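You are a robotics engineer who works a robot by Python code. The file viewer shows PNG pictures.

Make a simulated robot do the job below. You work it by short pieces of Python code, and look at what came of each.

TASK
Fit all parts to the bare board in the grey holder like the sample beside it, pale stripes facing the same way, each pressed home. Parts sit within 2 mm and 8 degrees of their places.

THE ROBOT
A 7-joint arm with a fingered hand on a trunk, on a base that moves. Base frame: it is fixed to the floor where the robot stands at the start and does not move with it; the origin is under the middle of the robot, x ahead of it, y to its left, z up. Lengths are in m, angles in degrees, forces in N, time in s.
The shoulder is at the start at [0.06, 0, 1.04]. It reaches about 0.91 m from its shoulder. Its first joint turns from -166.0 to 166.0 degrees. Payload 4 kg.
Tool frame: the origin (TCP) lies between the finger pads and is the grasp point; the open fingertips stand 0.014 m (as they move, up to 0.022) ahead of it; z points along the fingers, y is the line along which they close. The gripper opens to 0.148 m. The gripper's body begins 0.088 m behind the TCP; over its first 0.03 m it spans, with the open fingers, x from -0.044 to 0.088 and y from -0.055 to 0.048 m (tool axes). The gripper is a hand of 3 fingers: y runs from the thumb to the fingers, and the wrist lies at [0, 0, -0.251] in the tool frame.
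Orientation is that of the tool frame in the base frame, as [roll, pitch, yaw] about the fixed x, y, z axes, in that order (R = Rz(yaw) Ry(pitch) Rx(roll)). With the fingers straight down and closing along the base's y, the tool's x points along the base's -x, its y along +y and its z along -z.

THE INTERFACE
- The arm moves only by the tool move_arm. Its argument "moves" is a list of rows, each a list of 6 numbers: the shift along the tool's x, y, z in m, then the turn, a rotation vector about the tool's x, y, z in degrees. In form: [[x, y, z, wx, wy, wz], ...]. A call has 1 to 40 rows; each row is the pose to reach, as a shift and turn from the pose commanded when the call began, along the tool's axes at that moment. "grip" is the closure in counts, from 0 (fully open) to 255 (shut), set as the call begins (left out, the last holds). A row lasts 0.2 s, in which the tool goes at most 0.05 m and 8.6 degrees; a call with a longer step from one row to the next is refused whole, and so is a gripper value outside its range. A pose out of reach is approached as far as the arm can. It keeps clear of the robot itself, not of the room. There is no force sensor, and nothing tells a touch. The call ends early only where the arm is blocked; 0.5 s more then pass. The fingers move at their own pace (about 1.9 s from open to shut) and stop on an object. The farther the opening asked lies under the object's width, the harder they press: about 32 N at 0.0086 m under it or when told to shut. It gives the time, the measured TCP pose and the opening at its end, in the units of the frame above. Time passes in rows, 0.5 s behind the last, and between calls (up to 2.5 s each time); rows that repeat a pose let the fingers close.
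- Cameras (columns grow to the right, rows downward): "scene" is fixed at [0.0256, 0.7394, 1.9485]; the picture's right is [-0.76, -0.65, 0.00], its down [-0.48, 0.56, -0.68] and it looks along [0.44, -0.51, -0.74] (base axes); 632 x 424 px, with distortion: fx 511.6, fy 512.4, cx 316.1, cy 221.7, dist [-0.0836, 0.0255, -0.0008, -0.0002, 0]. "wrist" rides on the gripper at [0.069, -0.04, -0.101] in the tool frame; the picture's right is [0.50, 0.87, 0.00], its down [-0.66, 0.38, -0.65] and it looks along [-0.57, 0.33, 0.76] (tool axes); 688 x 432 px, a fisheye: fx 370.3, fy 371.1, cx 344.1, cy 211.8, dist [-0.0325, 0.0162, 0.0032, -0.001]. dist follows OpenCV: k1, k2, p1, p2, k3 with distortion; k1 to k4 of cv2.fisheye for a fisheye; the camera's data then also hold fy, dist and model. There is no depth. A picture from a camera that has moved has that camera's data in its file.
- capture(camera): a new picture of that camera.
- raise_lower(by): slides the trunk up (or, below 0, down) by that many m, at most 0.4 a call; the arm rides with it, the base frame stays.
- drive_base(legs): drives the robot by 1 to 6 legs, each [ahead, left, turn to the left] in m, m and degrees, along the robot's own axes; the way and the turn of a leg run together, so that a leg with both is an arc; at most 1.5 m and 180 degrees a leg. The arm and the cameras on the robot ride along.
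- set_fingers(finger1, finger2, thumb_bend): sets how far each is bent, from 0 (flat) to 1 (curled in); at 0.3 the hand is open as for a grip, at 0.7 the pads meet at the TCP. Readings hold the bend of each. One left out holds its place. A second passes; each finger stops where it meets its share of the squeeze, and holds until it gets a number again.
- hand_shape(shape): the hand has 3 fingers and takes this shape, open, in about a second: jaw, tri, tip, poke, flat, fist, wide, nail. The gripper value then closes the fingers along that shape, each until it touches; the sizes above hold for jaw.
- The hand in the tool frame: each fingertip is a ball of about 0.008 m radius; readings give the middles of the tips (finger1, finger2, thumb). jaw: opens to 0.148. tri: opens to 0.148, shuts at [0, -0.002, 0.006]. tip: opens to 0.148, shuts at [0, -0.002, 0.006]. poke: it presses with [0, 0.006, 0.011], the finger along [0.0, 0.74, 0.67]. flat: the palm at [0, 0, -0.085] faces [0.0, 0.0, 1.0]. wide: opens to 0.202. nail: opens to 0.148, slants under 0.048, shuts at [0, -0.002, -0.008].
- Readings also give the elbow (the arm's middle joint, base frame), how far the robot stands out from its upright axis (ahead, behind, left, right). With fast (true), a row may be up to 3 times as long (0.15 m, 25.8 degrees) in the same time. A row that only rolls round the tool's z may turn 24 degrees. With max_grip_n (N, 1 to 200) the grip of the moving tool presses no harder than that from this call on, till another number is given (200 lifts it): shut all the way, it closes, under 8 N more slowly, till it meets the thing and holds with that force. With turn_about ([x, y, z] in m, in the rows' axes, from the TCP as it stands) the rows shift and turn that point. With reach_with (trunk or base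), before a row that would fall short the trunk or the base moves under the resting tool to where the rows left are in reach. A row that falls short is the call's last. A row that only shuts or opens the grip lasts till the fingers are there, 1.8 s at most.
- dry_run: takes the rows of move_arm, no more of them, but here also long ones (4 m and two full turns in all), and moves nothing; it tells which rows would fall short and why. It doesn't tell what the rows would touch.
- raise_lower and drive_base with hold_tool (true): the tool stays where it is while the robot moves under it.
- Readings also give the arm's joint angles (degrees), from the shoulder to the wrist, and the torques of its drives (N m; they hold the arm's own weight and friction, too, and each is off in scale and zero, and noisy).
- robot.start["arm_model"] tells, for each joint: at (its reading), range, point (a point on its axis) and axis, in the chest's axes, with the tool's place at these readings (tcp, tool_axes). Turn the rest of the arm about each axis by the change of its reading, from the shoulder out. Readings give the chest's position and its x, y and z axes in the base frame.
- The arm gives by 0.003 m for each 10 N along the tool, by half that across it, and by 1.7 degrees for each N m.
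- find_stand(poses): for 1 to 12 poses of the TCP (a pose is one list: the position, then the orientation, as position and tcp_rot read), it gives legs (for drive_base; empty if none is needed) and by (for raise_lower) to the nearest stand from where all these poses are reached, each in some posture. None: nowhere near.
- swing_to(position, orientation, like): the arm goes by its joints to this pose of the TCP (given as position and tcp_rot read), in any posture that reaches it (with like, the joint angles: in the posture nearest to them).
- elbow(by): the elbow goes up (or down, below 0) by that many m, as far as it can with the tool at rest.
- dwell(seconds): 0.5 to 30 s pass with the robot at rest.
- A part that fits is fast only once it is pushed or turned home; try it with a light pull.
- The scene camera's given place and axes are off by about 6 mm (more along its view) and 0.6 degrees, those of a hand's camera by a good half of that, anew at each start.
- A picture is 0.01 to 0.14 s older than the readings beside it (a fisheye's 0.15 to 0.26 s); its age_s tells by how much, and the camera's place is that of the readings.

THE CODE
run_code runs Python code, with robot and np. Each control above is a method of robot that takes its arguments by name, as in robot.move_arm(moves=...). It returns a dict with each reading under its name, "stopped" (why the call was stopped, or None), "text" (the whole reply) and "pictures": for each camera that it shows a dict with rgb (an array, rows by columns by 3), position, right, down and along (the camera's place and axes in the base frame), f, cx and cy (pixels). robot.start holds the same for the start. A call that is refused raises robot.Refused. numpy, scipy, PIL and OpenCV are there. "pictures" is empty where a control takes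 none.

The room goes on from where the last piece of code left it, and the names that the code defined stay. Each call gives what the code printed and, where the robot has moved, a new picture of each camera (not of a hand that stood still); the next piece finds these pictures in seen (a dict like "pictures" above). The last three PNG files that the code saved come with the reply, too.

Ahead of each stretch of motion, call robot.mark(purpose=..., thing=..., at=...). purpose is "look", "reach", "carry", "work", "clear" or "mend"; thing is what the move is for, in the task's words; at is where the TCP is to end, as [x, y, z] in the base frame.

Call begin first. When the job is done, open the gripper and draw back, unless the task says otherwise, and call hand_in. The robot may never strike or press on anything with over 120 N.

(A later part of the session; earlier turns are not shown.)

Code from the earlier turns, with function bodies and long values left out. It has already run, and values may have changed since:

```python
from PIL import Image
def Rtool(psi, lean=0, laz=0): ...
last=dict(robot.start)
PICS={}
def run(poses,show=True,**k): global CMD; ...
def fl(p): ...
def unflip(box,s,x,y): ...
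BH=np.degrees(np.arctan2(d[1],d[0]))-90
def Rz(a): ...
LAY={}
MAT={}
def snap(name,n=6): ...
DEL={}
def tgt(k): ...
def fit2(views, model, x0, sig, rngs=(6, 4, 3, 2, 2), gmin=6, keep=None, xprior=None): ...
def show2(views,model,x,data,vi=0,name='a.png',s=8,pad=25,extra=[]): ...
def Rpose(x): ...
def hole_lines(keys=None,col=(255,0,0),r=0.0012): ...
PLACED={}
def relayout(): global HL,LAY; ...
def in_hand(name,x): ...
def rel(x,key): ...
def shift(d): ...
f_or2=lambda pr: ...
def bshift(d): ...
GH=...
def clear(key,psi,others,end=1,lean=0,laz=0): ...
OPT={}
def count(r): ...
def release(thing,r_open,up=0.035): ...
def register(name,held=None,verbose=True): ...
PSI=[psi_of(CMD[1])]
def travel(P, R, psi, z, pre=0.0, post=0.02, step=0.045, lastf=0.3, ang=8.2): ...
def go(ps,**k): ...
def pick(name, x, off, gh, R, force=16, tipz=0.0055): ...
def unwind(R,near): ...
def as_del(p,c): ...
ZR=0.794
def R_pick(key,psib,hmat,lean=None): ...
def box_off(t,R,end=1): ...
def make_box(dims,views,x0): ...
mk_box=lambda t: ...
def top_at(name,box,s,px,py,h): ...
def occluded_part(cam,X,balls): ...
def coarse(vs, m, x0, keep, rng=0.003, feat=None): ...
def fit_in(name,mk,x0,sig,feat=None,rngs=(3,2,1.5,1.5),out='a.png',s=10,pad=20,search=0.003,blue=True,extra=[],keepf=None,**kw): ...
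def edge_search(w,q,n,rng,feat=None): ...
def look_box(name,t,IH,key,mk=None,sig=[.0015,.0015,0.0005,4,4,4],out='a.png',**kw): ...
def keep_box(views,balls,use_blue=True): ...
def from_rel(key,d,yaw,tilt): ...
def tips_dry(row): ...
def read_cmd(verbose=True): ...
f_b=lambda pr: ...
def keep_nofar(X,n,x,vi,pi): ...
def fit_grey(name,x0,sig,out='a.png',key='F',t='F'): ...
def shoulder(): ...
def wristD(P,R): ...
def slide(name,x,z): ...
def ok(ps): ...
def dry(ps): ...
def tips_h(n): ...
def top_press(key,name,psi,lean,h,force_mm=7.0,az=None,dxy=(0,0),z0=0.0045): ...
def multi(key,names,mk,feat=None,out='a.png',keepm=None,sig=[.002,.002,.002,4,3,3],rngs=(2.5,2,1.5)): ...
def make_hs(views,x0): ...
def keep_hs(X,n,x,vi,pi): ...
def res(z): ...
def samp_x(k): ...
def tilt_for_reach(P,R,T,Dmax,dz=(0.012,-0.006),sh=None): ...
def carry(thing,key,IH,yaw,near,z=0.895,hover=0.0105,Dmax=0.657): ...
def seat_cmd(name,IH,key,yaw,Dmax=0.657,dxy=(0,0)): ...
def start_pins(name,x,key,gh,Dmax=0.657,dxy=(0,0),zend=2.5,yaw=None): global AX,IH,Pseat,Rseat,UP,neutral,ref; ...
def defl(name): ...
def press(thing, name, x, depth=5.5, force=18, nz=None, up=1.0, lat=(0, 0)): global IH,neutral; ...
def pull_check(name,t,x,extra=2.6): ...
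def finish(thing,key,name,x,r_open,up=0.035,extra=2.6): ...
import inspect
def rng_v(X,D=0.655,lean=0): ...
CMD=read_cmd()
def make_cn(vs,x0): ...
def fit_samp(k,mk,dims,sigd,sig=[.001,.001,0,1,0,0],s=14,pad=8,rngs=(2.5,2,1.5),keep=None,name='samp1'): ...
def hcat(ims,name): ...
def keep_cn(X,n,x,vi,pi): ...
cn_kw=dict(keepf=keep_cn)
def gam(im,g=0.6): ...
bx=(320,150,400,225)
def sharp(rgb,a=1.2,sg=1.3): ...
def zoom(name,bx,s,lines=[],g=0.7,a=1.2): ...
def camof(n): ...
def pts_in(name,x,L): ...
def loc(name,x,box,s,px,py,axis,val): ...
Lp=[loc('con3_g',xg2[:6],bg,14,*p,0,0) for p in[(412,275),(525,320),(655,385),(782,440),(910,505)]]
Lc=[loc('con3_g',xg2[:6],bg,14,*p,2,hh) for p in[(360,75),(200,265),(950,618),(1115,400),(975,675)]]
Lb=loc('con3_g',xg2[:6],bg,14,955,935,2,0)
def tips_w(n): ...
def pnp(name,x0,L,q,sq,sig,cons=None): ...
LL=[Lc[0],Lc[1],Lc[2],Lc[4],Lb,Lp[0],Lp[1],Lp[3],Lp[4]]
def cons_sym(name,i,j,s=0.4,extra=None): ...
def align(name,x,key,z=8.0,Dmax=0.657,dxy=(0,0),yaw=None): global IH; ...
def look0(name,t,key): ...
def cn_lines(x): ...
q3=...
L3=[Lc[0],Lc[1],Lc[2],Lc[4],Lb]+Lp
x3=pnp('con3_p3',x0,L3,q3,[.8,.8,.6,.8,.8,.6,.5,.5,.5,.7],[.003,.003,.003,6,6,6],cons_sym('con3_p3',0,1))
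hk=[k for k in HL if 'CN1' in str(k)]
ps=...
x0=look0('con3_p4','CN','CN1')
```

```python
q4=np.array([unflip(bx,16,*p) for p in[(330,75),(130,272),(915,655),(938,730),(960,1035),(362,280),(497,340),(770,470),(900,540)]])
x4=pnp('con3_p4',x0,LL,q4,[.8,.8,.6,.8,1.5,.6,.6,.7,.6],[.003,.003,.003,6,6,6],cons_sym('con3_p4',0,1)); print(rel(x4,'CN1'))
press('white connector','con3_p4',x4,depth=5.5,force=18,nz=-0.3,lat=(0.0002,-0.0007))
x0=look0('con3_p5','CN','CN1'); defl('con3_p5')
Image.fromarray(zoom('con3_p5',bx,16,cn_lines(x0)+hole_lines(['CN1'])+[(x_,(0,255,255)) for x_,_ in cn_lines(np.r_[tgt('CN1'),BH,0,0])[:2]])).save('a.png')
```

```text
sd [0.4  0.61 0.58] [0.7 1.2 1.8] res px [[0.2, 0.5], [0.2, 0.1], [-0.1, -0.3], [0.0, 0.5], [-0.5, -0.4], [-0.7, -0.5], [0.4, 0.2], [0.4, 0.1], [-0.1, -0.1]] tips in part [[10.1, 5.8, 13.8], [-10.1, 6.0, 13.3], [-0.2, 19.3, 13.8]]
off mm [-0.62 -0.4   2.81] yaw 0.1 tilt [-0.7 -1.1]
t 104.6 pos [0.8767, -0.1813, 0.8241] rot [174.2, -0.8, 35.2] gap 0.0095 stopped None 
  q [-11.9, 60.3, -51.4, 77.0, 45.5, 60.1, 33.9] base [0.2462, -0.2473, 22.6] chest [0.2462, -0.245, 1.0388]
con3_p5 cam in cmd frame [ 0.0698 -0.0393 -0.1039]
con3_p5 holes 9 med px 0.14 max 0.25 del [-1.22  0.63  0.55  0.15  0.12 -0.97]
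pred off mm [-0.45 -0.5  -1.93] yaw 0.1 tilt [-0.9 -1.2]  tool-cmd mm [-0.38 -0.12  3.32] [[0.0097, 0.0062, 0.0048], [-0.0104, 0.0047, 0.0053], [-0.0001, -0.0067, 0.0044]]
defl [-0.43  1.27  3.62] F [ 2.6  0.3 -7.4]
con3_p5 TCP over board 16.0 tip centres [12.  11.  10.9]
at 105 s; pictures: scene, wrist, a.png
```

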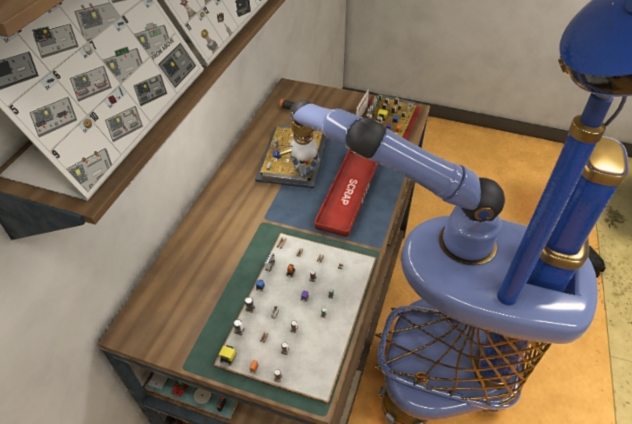

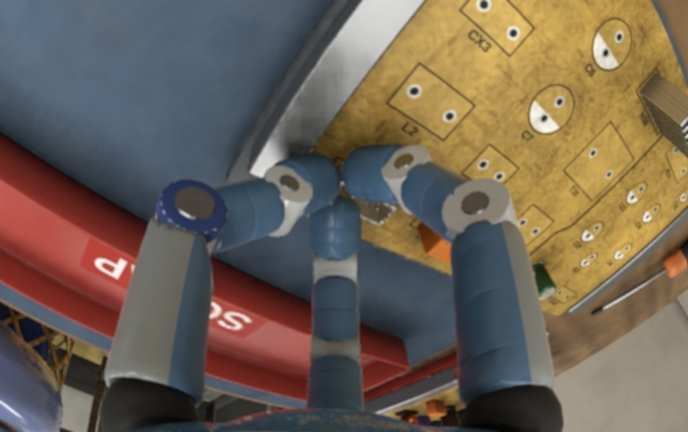

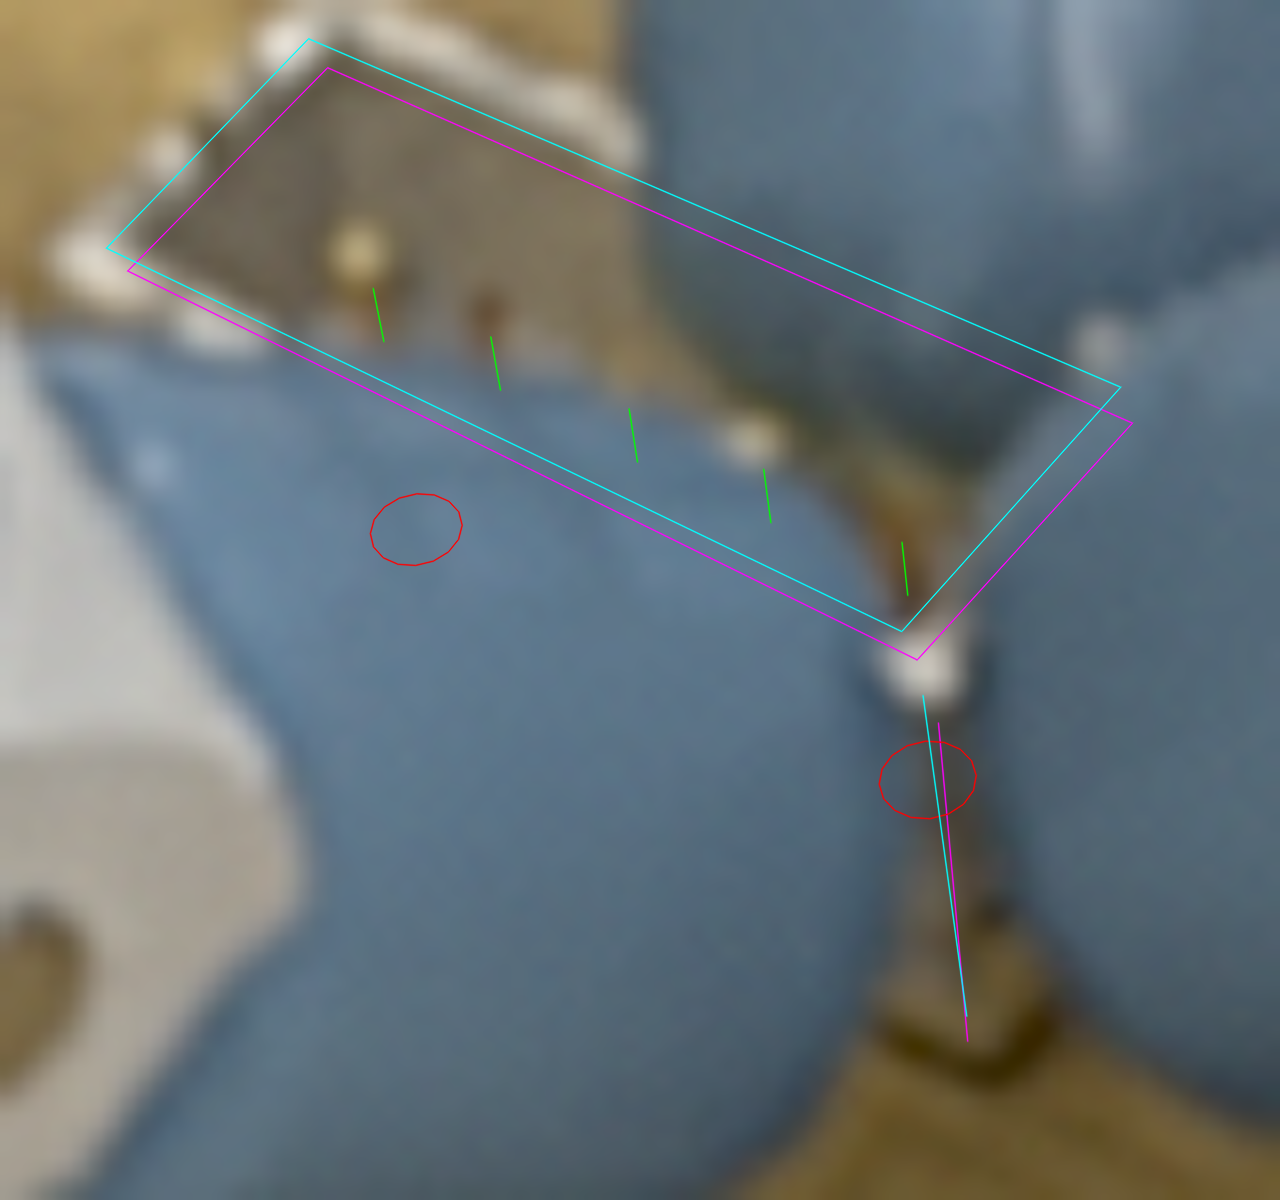

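```python
xs=np.r_[tgt('CN1'),BH,0,0]
rose,n=pull_check('con3_p5','CN',xs,2.4); print(last['fingertips'])
Image.fromarray(zoom(n,bx,16,[(x_,(0,255,255)) for x_,_ in cn_lines(xs)])).save('a.png')
```

```text
con3_p5u cam in cmd frame [ 0.0683 -0.0391 -0.0998]
con3_p5u holes 9 med px 0.11 max 0.19 del [-0.21 -1.21  0.58  0.27  0.04 -0.65]
rose 0.73
defl [-0.24  0.54 -1.67] F [3.2 0.7 1.1]
con3_p5u TCP over board 16.7 tip centres [12.7 11.8 11.7]
[[0.0097, 0.0062, 0.0048], [-0.0104, 0.0047, 0.0053], [-0.0001, -0.0067, 0.0044]]
at 106 s; pictures: scene, wrist, a.png
```

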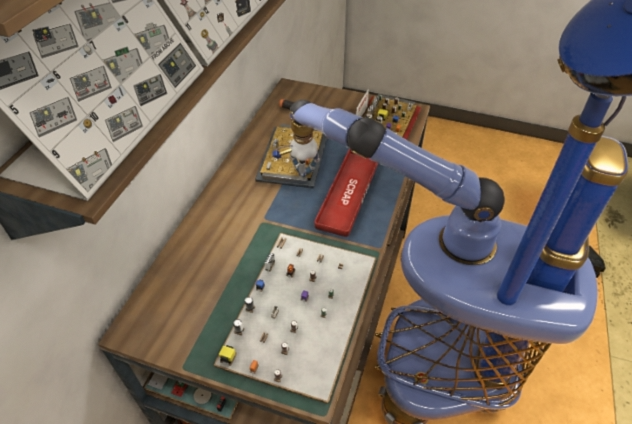

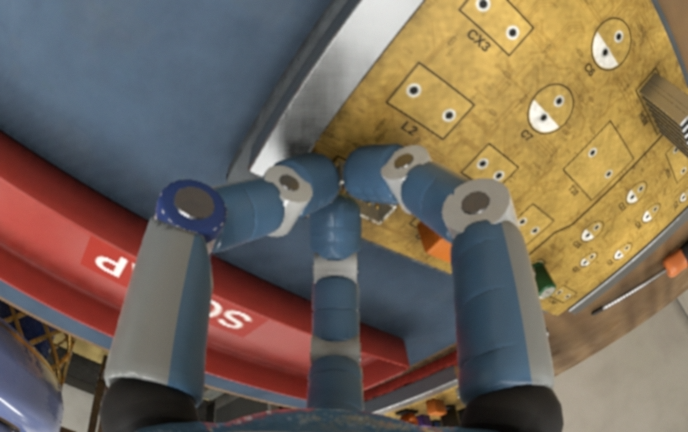

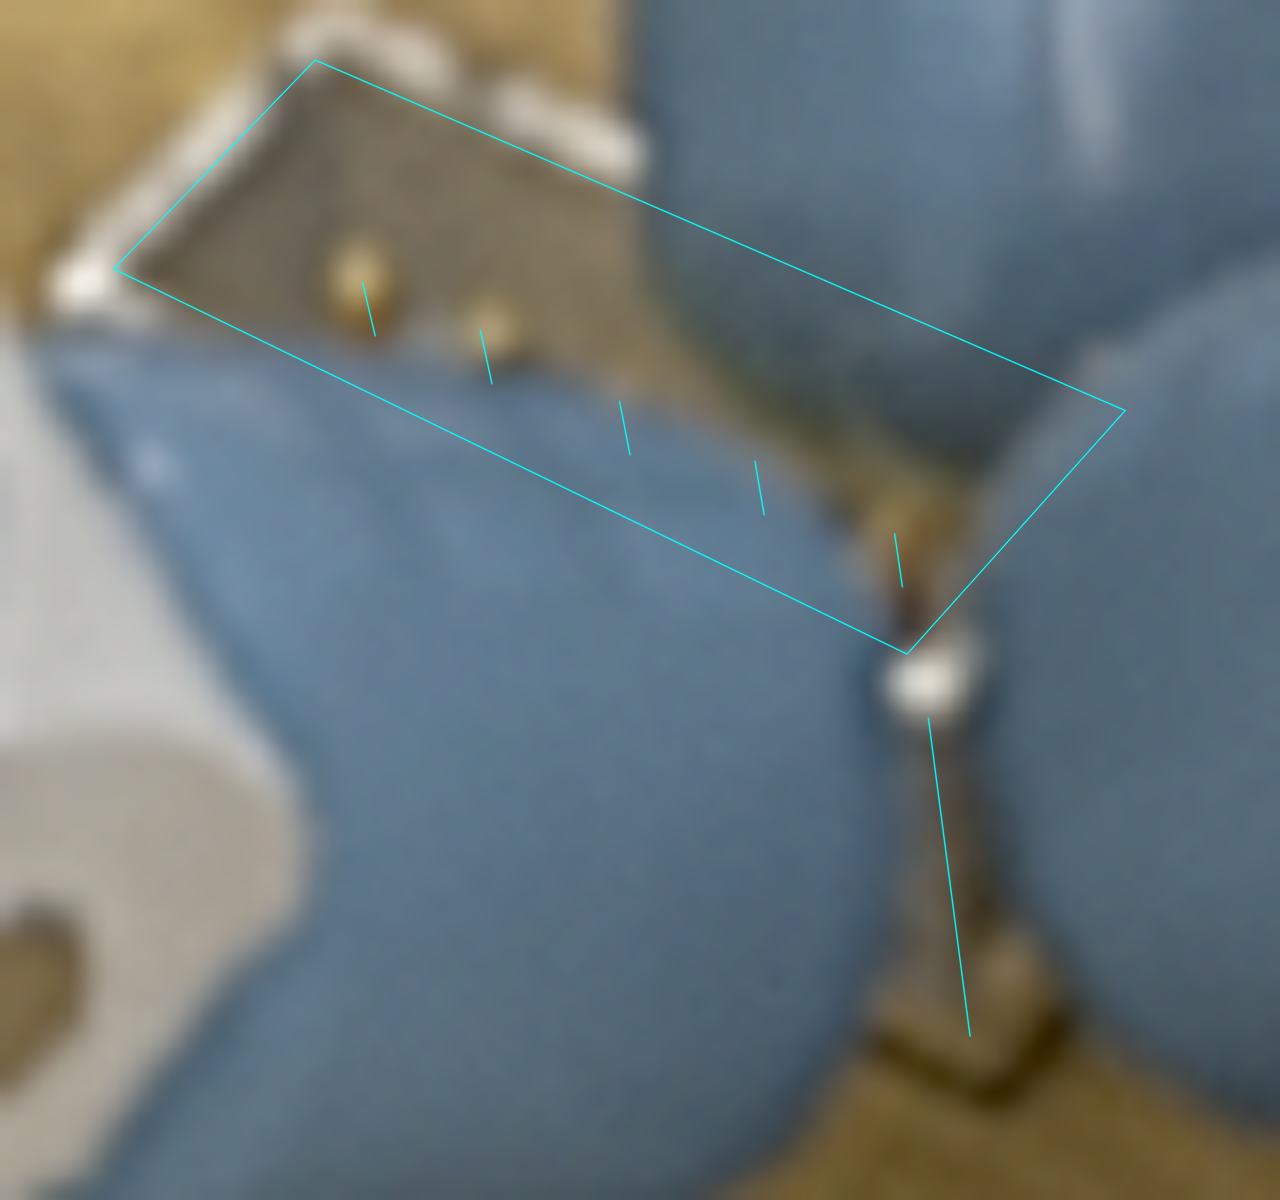

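```python
ps=[bshift([0,0,0.0013]),bshift([0,0,0.0013])]; run(ps,show=False)
n='con3_p6'; snap(n); DEL[n]=np.zeros(6); register(n,('CN',xs)); defl(n); print(last['fingertips'])
Image.fromarray(zoom(n,bx,16,[(x_,(0,255,255)) for x_,_ in cn_lines(xs)])).save('a.png')
```

```text
con3_p6 cam in cmd frame [ 0.0682 -0.0392 -0.0989]
con3_p6 holes 9 med px 0.11 max 0.19 del [-0.46 -1.12  0.55  0.26  0.07 -0.58]
defl [-0.5   0.85 -2.55] F [3.5 0.9 4.5]
con3_p6 TCP over board 17.1 tip centres [13.1 12.4 12.1]
[[0.0097, 0.0062, 0.0048], [-0.0096, 0.006, 0.0052], [-0.0001, -0.0067, 0.0044]]
at 106 s; pictures: scene, wrist, a.png
```

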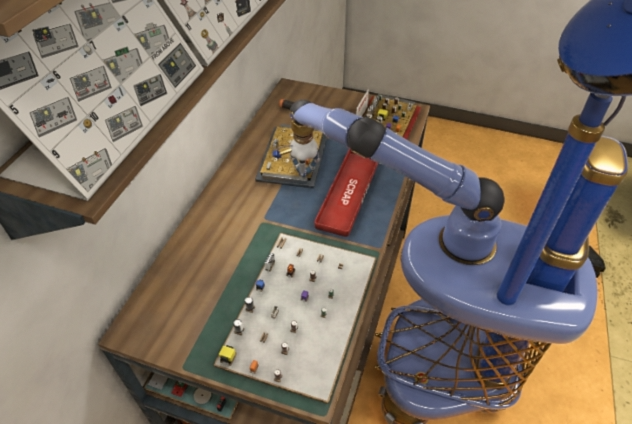

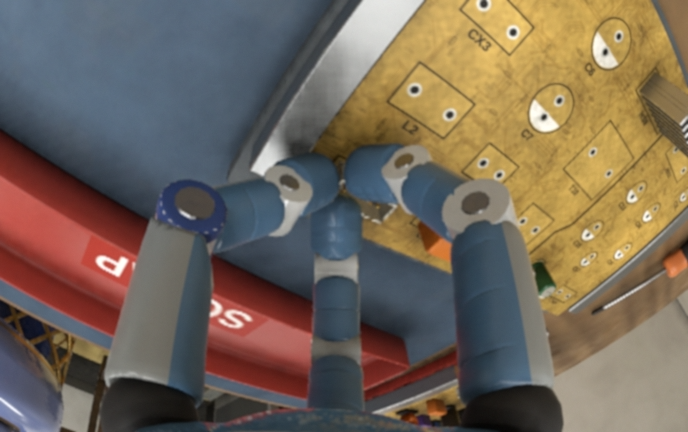

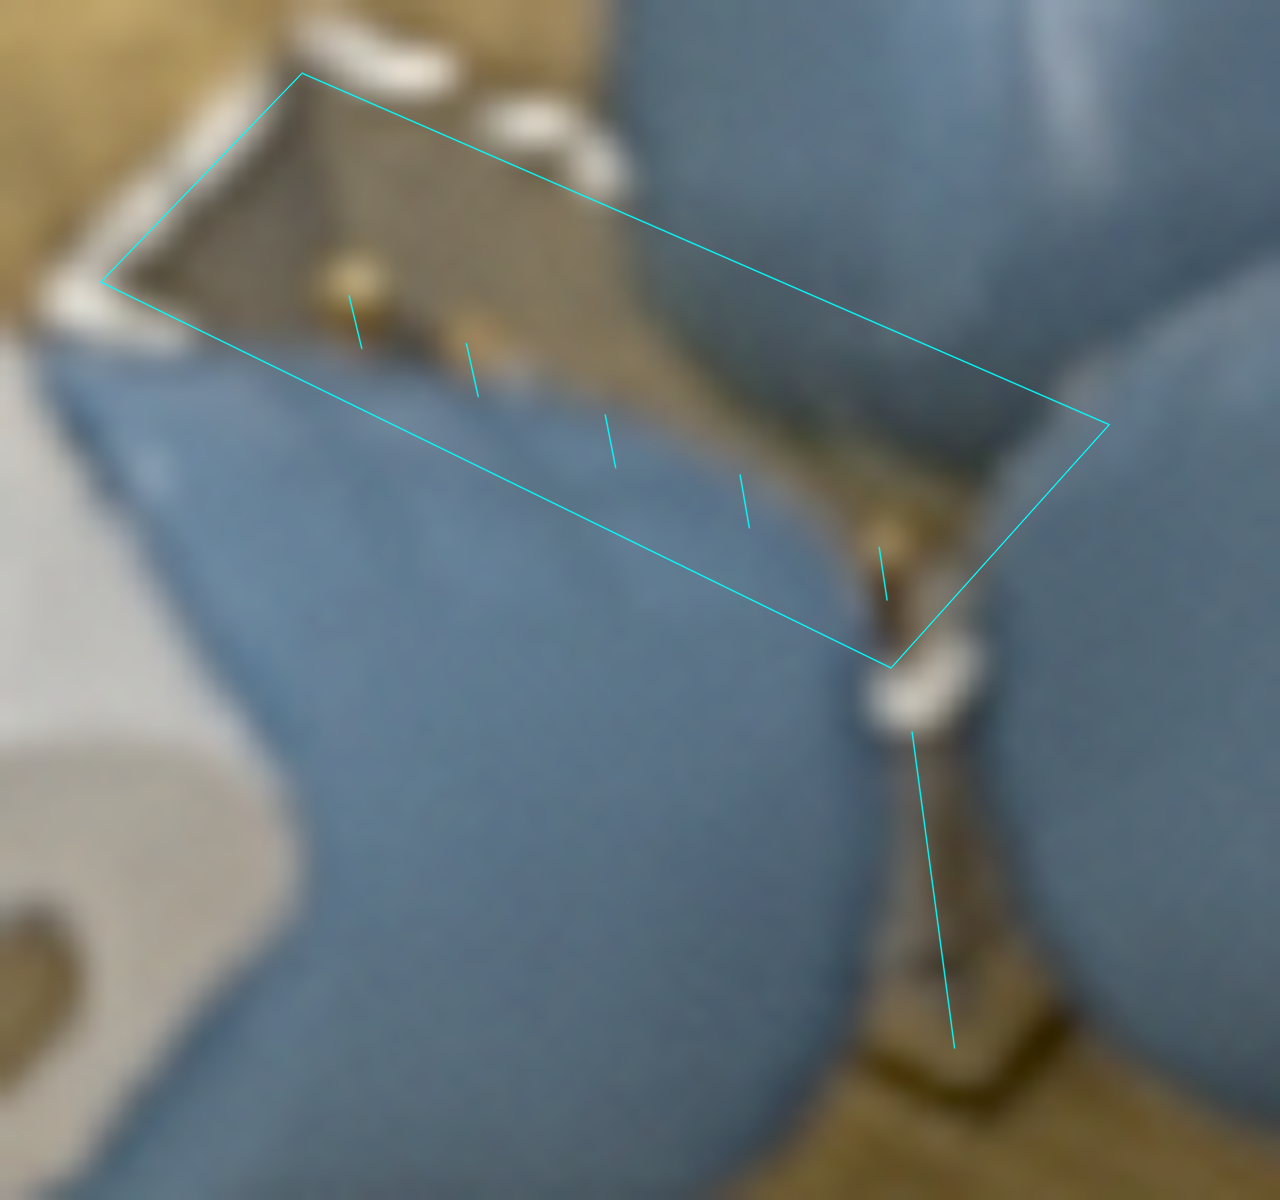

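```python
release('white connector',0.021,0.035); PLACED['CN1']=('CN',xs); PSI[0]=unwind(CMD[1],PSI[0])
n='con3_r'; snap(n); DEL[n]=np.zeros(6); register(n)
x=fit_in(n,make_cn,xs,[.001,.001,0.001,2,1,1],search=0,s=9,rngs=(2,1.5),**cn_kw); print(rel(x,'CN1'))
def opts(key,extra=[],top=9):
    o=[]
    for nm,psi,end,cl in OPT[key]:
        ks=[k for k in list(PLACED)+extra if k in cl]; k=min(ks,key=lambda k:cl[k]); o.append((round(cl[k]*1e3,1),nm,psi,end,k))
    for t in sorted(o,reverse=True)[:top]: print(key,float(t[0]),*t[1:])
opts('OR_far'); opts('IND',['OR_far']); opts('PUR',['OR_far','IND']); print(PSI)
```

```text
t 108.3 pos [0.8779, -0.1814, 0.8634] rot [174.4, -1.0, 35.2] gap 0.0248 stopped None 
  q [-12.4, 56.9, -52.9, 75.9, 43.0, 63.8, 35.0] base [0.2462, -0.2472, 22.6] chest [0.2476, -0.2438, 1.0393]
con3_r cam in cmd frame [ 0.0683 -0.0394 -0.1016]
con3_r holes 19 med px 0.09 max 0.37 del [-0.17 -1.51  0.8   0.27  0.05 -0.62]
con3_r [ 0.8842 -0.1911  0.808  31.1761  0.0986  0.5494] sd [0.16 0.36 0.67] [0.4 0.5 0.5] e 0.14 in tool [-1.6  6.6 55.1]
off mm [-0.3   0.01  0.02] yaw -0.1 tilt [0.4 0.4]
OR_far 5.7 f1R -240 0 F
OR_far 2.4 thR 0 2 F
OR_far 2.4 thL -180 2 F
OR_far 2.4 f2R -120 1 F
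OR_far 2.4 f1L -60 0 F
IND 2.4 f1R -240 0 OR_far
IND -1.6 thL -180 2 OR_far
IND -1.6 f1L -60 0 OR_far
IND -1.8 thR 0 2 OR_far
IND -1.8 f2R -120 1 OR_far
PUR 7.4 f1far -150 0 IND
PUR 4.4 f2far -30 1 CN1
PUR -1.7 f2R -120 1 OR_near
PUR -4.5 thR 0 2 OR_near
PUR -4.5 f1R -240 0 OR_near
PUR -7.3 thnear -90 2 IND
PUR -8.9 thL -180 2 IND
PUR -9.1 f1L -60 0 IND
PUR -9.4 f2near -210 1 OR_near
[np.float64(-144.80166113141732)]
at 108 s; pictures: scene, wrist, a.png
```

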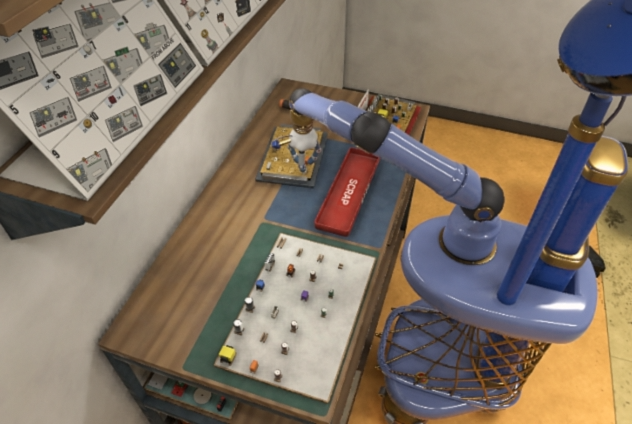

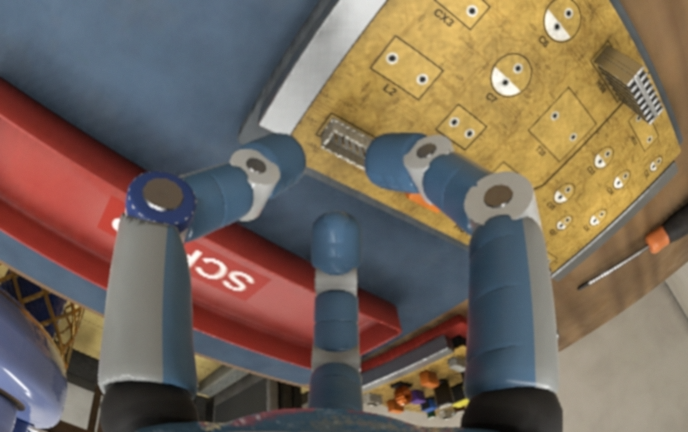

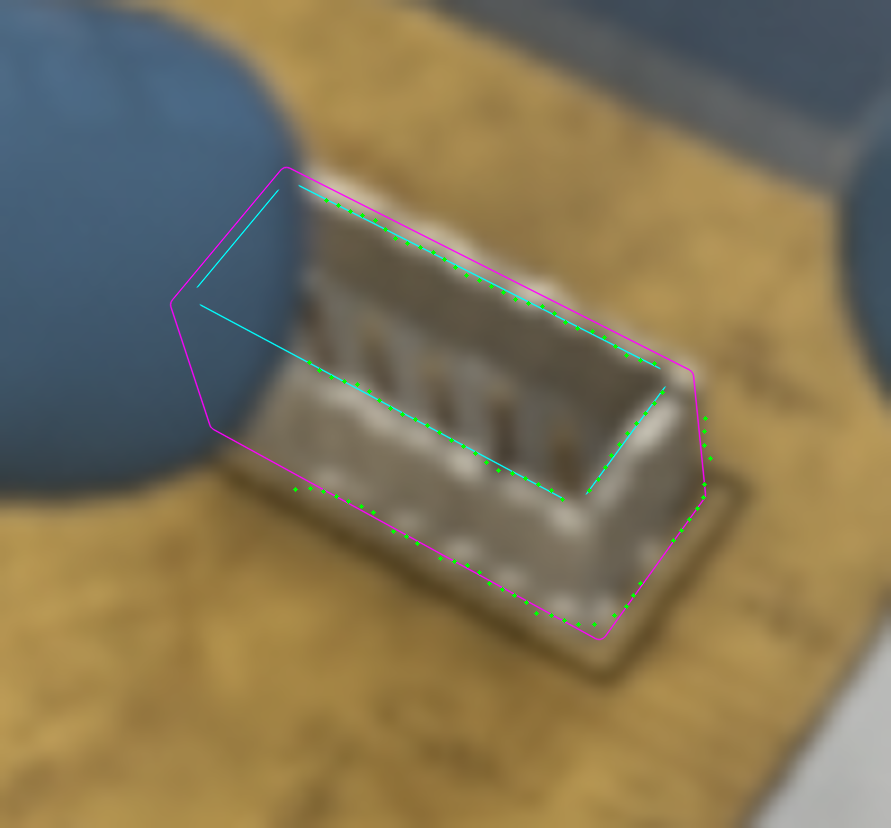

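```python
GH['OR']=0.015
print({k:round(v*1e3,1) for k,v in clear('OR_far',-120,list(PLACED),1).items()})
R=Rtool(21.7-120,2.2,40); off=box_off('OR',R,1)
MAT['or2'][:2]+=[0.003,0.002]
def reach(thing,part,R,psi,r_open,gh,off=(0,0),z=0.875,hover=0.036):
    P=np.r_[MAT[part][:2]+off,ZR+gh]-R[:,2]*0.0055; Ph=P+[0,0,hover]
    ps=travel(Ph,R,psi,max(z,Ph[2]+0.008)); ok(ps); robot.mark(purpose='reach',thing=thing,at=fl(P))
    r=go(ps,grip=count(r_open)); return snap(part+'_h')
w=reach('orange block','or2',R,21.7-120,0.022,GH['OR'],off,z=0.872)
x=fit_in('or2_h',mk_box('OR'),np.r_[MAT['or2'][:2],ZR,21.7,0,0],[.003,.003,0,3,0,0],search=0.005,s=9)
```

```text
{'OR_near': np.float64(61.4), 'G_near': np.float64(101.6), 'F': np.float64(4.1), 'HS_a': np.float64(36.7), 'CN1': np.float64(43.8)}
t 112.4 pos [0.5194, 0.4007, 0.8497] rot [178.4, -1.5, 81.5] gap 0.0266 stopped None 
  q [-59.1, 73.1, -42.7, 31.7, 39.9, 81.0, 69.4] base [0.2462, -0.2473, 22.6] chest [0.2471, -0.2448, 1.0405]
or2_h cam in cmd frame [ 0.0683 -0.039  -0.0988]
or2_h [ 0.5172  0.4082  0.794  22.5501  0.      0.    ] sd [0.06 0.1  0.  ] [0.5 0.  0. ] e 0.32 in tool [ 4.6 -5.  54.8]
at 112 s; pictures: scene, wrist, a.png
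```

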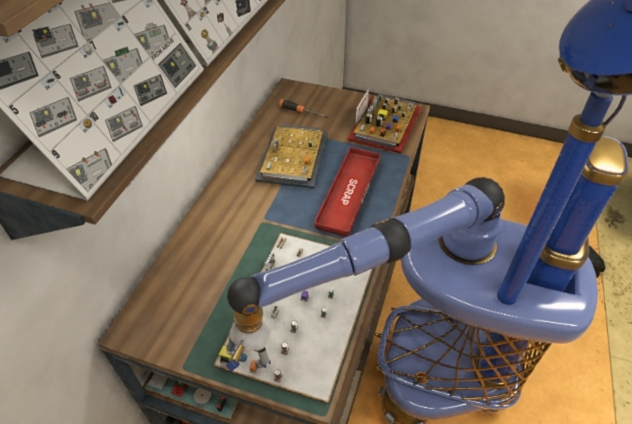

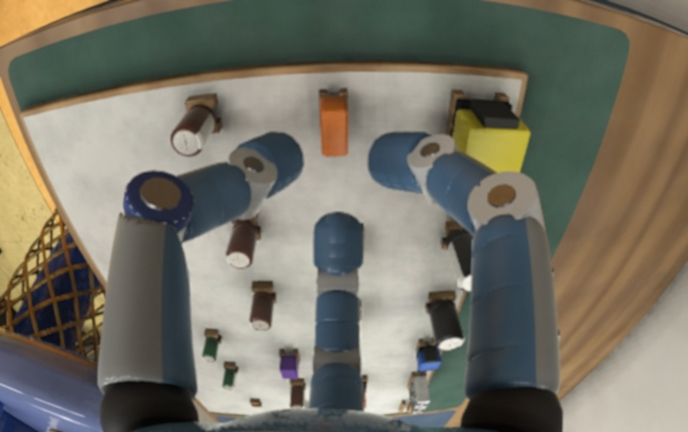

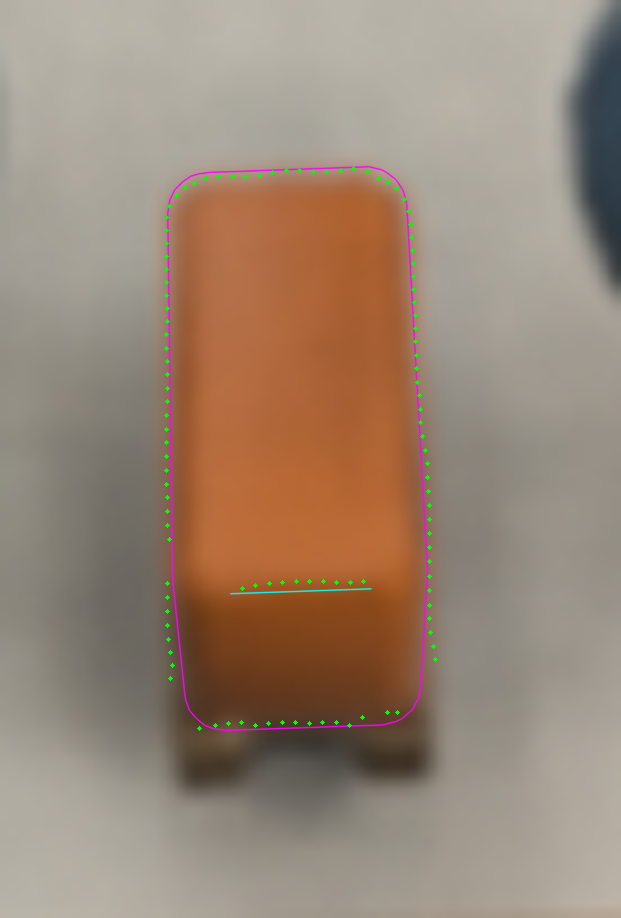

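```python
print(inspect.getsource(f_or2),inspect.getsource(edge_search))
x=fit_in('or2_h',mk_box('OR'),x,[.003,.003,0,3,0,0],search=0,out=None,feat=f_or2)
R=Rtool(22.0-120,2.2,40); off=box_off('OR',R,1)
pick('or2_h',x,off,GH['OR'],R,force=14)
xg=fit_in('or2_g',mk_box('OR'),x,[.002,.002,.001,2,0,0],search=0.002,out='b.png',s=7,feat=f_or2)
xc=fit_in('or2_c',mk_box('OR'),xg,[.002,.002,.001,4,3,3],search=0.002,out='a.png',s=8,feat=f_or2)
def tips_in(name,x): print('tips in part',((tips_w(name)-x[:3])@Rpose(x)*1e3).round(1).tolist())
tips_in('or2_c',xc)
```

```text
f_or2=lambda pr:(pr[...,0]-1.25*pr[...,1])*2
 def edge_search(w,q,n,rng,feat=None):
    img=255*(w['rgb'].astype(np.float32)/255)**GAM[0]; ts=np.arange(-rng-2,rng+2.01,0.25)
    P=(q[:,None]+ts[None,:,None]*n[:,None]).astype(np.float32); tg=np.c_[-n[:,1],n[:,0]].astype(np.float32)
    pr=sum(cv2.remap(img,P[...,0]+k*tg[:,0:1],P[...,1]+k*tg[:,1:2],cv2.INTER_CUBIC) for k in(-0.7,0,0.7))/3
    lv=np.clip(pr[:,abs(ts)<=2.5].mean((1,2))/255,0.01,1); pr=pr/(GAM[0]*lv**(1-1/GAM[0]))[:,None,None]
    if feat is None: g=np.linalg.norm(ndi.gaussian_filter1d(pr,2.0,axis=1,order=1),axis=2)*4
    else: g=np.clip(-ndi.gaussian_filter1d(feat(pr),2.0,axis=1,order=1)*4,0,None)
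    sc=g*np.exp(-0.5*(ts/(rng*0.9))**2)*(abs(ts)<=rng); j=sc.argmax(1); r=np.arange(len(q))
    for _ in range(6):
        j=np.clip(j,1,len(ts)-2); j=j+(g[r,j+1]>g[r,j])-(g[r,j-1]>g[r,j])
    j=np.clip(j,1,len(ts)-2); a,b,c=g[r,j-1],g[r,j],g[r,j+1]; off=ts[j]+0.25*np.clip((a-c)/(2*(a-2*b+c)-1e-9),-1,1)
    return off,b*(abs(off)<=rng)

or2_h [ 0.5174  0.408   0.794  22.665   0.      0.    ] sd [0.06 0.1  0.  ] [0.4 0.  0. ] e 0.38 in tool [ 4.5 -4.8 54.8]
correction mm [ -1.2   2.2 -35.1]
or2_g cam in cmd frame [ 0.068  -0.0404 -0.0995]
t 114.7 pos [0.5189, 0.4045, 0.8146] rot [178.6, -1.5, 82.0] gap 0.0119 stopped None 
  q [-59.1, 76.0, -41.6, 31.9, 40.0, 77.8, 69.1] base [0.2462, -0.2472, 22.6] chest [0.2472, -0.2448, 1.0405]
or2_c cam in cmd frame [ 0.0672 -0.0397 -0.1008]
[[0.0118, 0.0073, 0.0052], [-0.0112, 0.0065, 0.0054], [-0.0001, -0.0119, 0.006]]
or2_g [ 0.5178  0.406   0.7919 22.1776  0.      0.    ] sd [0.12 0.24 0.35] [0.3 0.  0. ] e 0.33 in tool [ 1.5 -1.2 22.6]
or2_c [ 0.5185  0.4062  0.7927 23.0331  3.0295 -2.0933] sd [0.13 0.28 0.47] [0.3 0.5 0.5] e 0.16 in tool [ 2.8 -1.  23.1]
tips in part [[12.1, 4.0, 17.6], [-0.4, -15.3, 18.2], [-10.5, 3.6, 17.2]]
at 115 s; pictures: scene, wrist, b.png, a.png
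```

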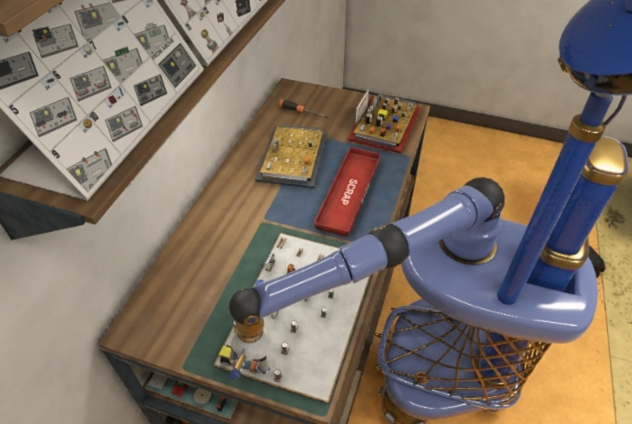

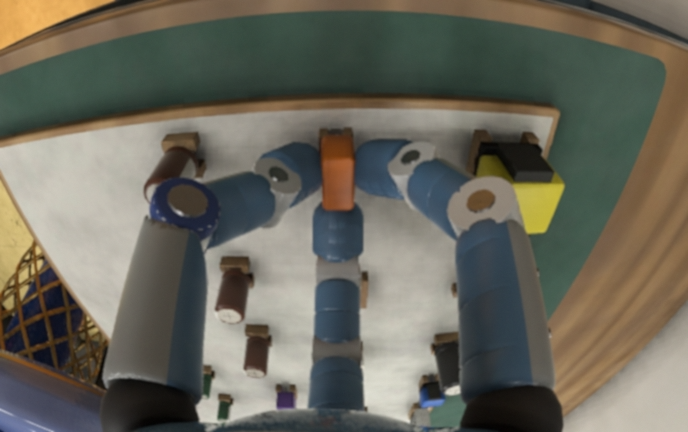

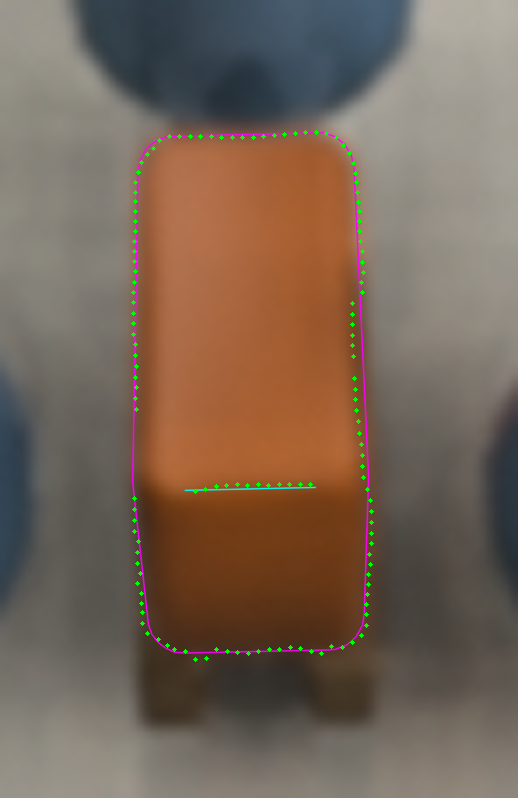

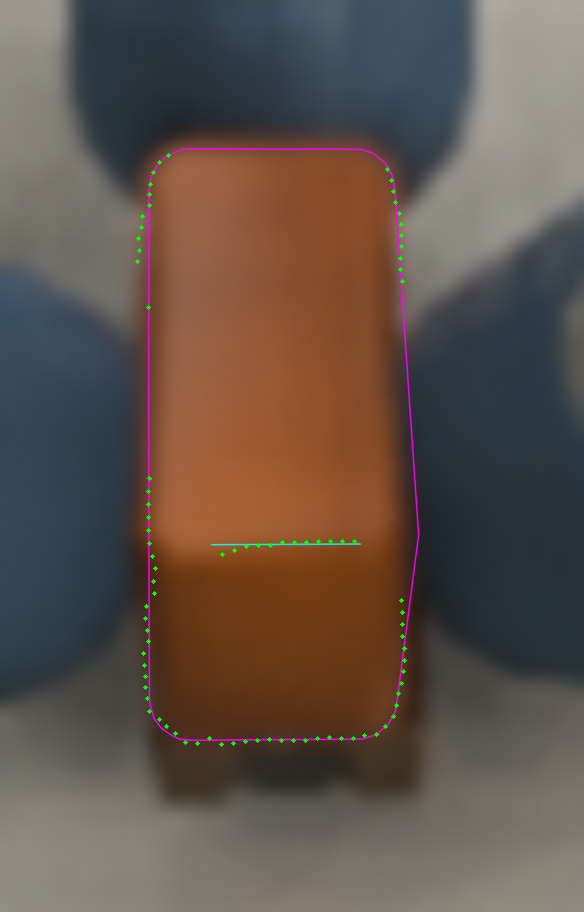

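```python
def fit_free(name,mk,x0,sig,feat=None,rngs=(3,2,1.5,1.5),out='a.png',s=8,pad=20,keep=None,extra=[],balls=None,gmin=6):
    vs=[(PICS[name],camof(name),balls,feat)]; m=mk(vs,x0); x,sd,data,e=fit2(vs,m,x0,sig,rngs=rngs,keep=keep,gmin=gmin)
    print(name,x,'sd',(sd[:3]*1e3).round(2),sd[3:6].round(1),'e %.2f'%e,'in tool',(in_hand(name,x)[0]*1e3).round(1)); tips_in(name,x[:6])
    if out: show2(vs,m,x,data,name=out,s=s,pad=pad,extra=extra)
    return x
xc=fit_free('or2_c',mk_box('OR'),slide('or2_c',xg,0.795),[.002,.002,.002,4,3,3],feat=f_or2)
xg=fit_free('or2_g',mk_box('OR'),slide('or2_g',xg,0.794),[.002,.002,.002,4,0,0],feat=None,out='b.png')
xc_=fit_free('or2_c',mk_box('OR'),xc,[.002,.002,.002,4,3,3],feat=None,out='c.png',rngs=(2,1.5))
```

```text
or2_c [ 0.5183  0.4064  0.7932 22.3902  2.6796 -1.2946] sd [0.12 0.23 0.31] [0.3 0.4 0.4] e 0.18 in tool [ 2.9 -1.2 22.7]
tips in part [[11.9, 3.8, 17.3], [-0.4, -15.6, 17.7], [-10.7, 3.2, 16.6]]
or2_g [ 0.5175  0.4067  0.7929 22.1803  0.      0.    ] sd [0.14 0.3  0.44] [0.3 0.  0. ] e 0.24 in tool [ 2.1 -1.5 21.6]
tips in part [[18.6, 7.8, 16.6], [0.8, -23.0, 15.5], [-19.5, 7.9, 15.5]]
or2_c [ 0.5179  0.4067  0.7937 22.2119  2.6448 -0.3466] sd [0.17 0.33 0.43] [0.4 0.4 0.5] e 0.16 in tool [ 3.3 -1.6 22.1]
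tips in part [[11.8, 3.5, 17.0], [-0.5, -16.0, 17.3], [-10.8, 2.8, 15.9]]
at 115 s; pictures: a.png, b.png, c.png
```

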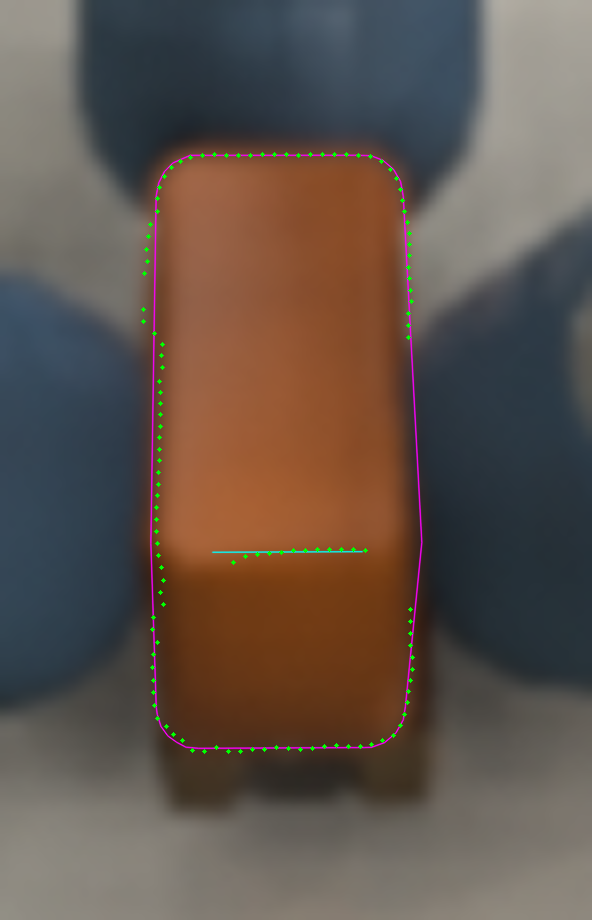

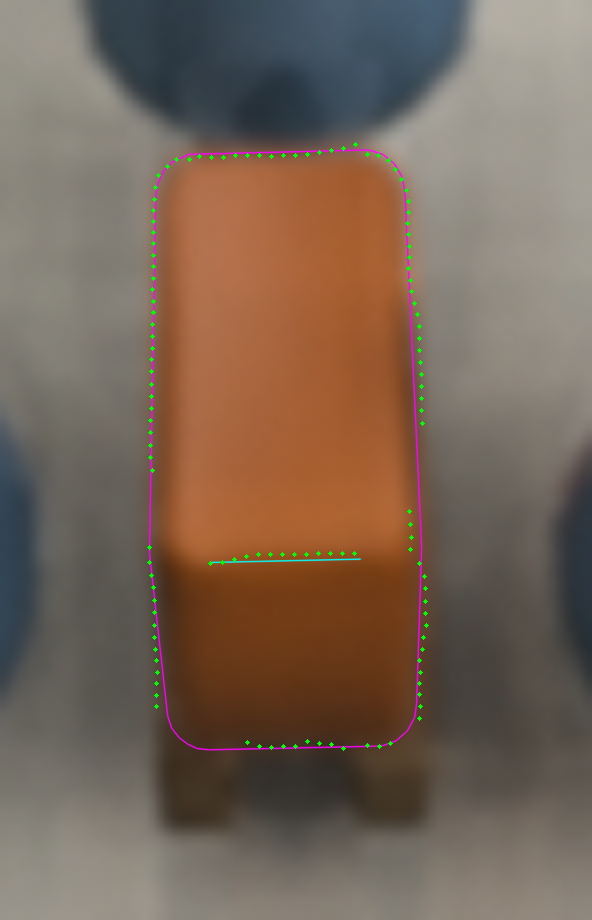

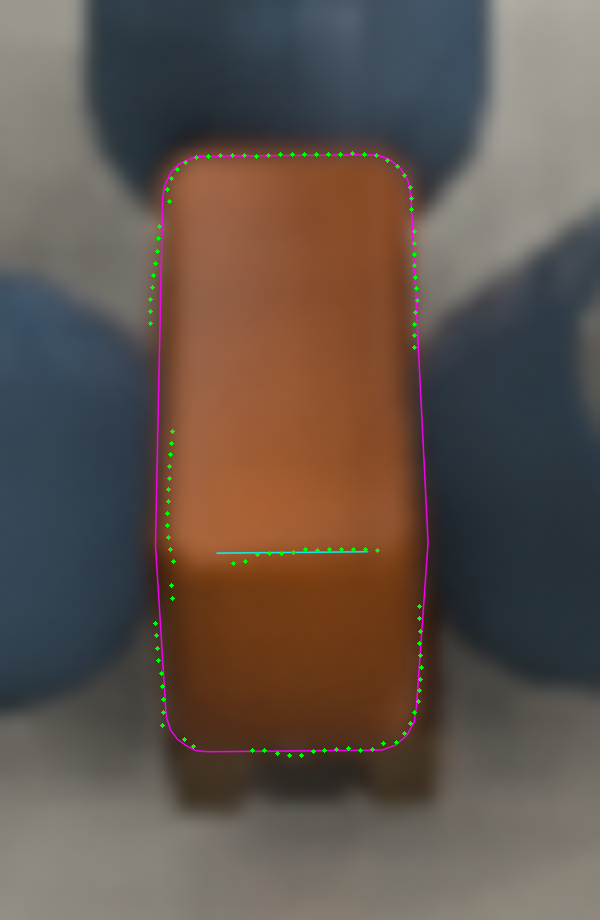

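```python
IH=in_hand('or2_c',slide('or2_c',xc_,0.7942))
carry('orange block','OR_far',IH,BH,-90,z=0.877,hover=0.011)
x0=look0('or2_p','OR','OR_far')
xa=fit_free('or2_p',mk_box('OR'),x0,[.002,.002,.002,4,3,3],feat=f_or2,extra=hole_lines(['OR_far'])); print(rel(xa,'OR_far'))
xb=fit_free('or2_p',mk_box('OR'),xa,[.002,.002,.002,4,3,3],out=None,rngs=(2,1.5)); print(rel(xb,'OR_far'))
xt=np.r_[tgt('OR_near'),BH,0,0]
for f_,o in((f_or2,'b.png'),(None,None)):
    xx=fit_free('or1_p7',mk_box('OR'),xt,[.002,.002,.002,4,3,3],feat=f_,out=o); print(rel(xx,'OR_near'))
```

```text
tilt 0.4 lean 2.3
t 119.1 pos [0.959, -0.1507, 0.8397] rot [177.9, 1.2, 90.9] gap 0.012 stopped None 
  q [5.5, 72.4, -39.4, 34.0, 36.8, 78.4, -4.6] base [0.2462, -0.2472, 22.6] chest [0.2468, -0.2457, 1.0404]
or2_p cam in cmd frame [ 0.069  -0.038  -0.0992]
or2_p holes 6 med px 0.17 max 0.33 del [-2.13  1.94 -1.14  0.25 -0.27  0.46]
pred off mm [ 0.3  -1.37 11.73] yaw -0.2 tilt [-0.2 -0.7]  tool-cmd mm [ 0.93 -1.06  0.73] [[0.0118, 0.0073, 0.0052], [-0.0097, 0.0059, 0.0052], [0.0003, -0.0115, 0.0051]]
or2_p [ 0.9591 -0.1514  0.8159 32.2199 -0.5557 -0.3663] sd [0.28 0.4  0.44] [0.3 1.1 0.9] e 0.22 in tool [ 0.8 -0.2 25.6]
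tips in part [[11.7, 6.1, 20.5], [-0.7, -11.6, 20.7], [-10.3, 6.0, 20.1]]
off mm [ 0.28 -4.7   7.91] yaw 0.9 tilt [-0.7 -0. ]
or2_p [ 0.9596 -0.1522  0.8151 32.3321 -1.2891 -0.8047] sd [0.25 0.42 0.44] [0.3 1.1 0.8] e 0.21 in tool [-0.   0.1 26.5]
tips in part [[11.8, 6.6, 21.5], [-0.6, -11.0, 21.4], [-10.2, 6.6, 21.1]]
off mm [ 0.22 -5.62  7.05] yaw 1.0 tilt [-1.5 -0. ]
or1_p7 [ 0.9118 -0.2372  0.8023 31.0851 -5.974  -1.2674] sd [0.18 0.34 0.47] [0.3 0.6 0.4] e 0.14 in tool [-0.3  0.2 20.7]
tips in part [[12.0, 3.6, 18.9], [-2.1, -14.6, 14.6], [-10.7, 2.0, 16.6]]
off mm [-0.47 -5.81 -5.72] yaw -0.2 tilt [-5.8  2. ]
or1_p7 [ 0.912  -0.2388  0.8008 30.6377 -8.8478  0.353 ] sd [0.21 0.34 0.44] [0.3 0.7 0.6] e 0.22 in tool [-2.1  0.3 22. ]
tips in part [[11.6, 4.4, 21.3], [-2.1, -13.8, 15.8], [-10.9, 2.7, 17.8]]
off mm [-1.2  -7.23 -7.24] yaw -0.6 tilt [-7.4  4.9]
at 119 s; pictures: scene, wrist, a.png, b.png
```

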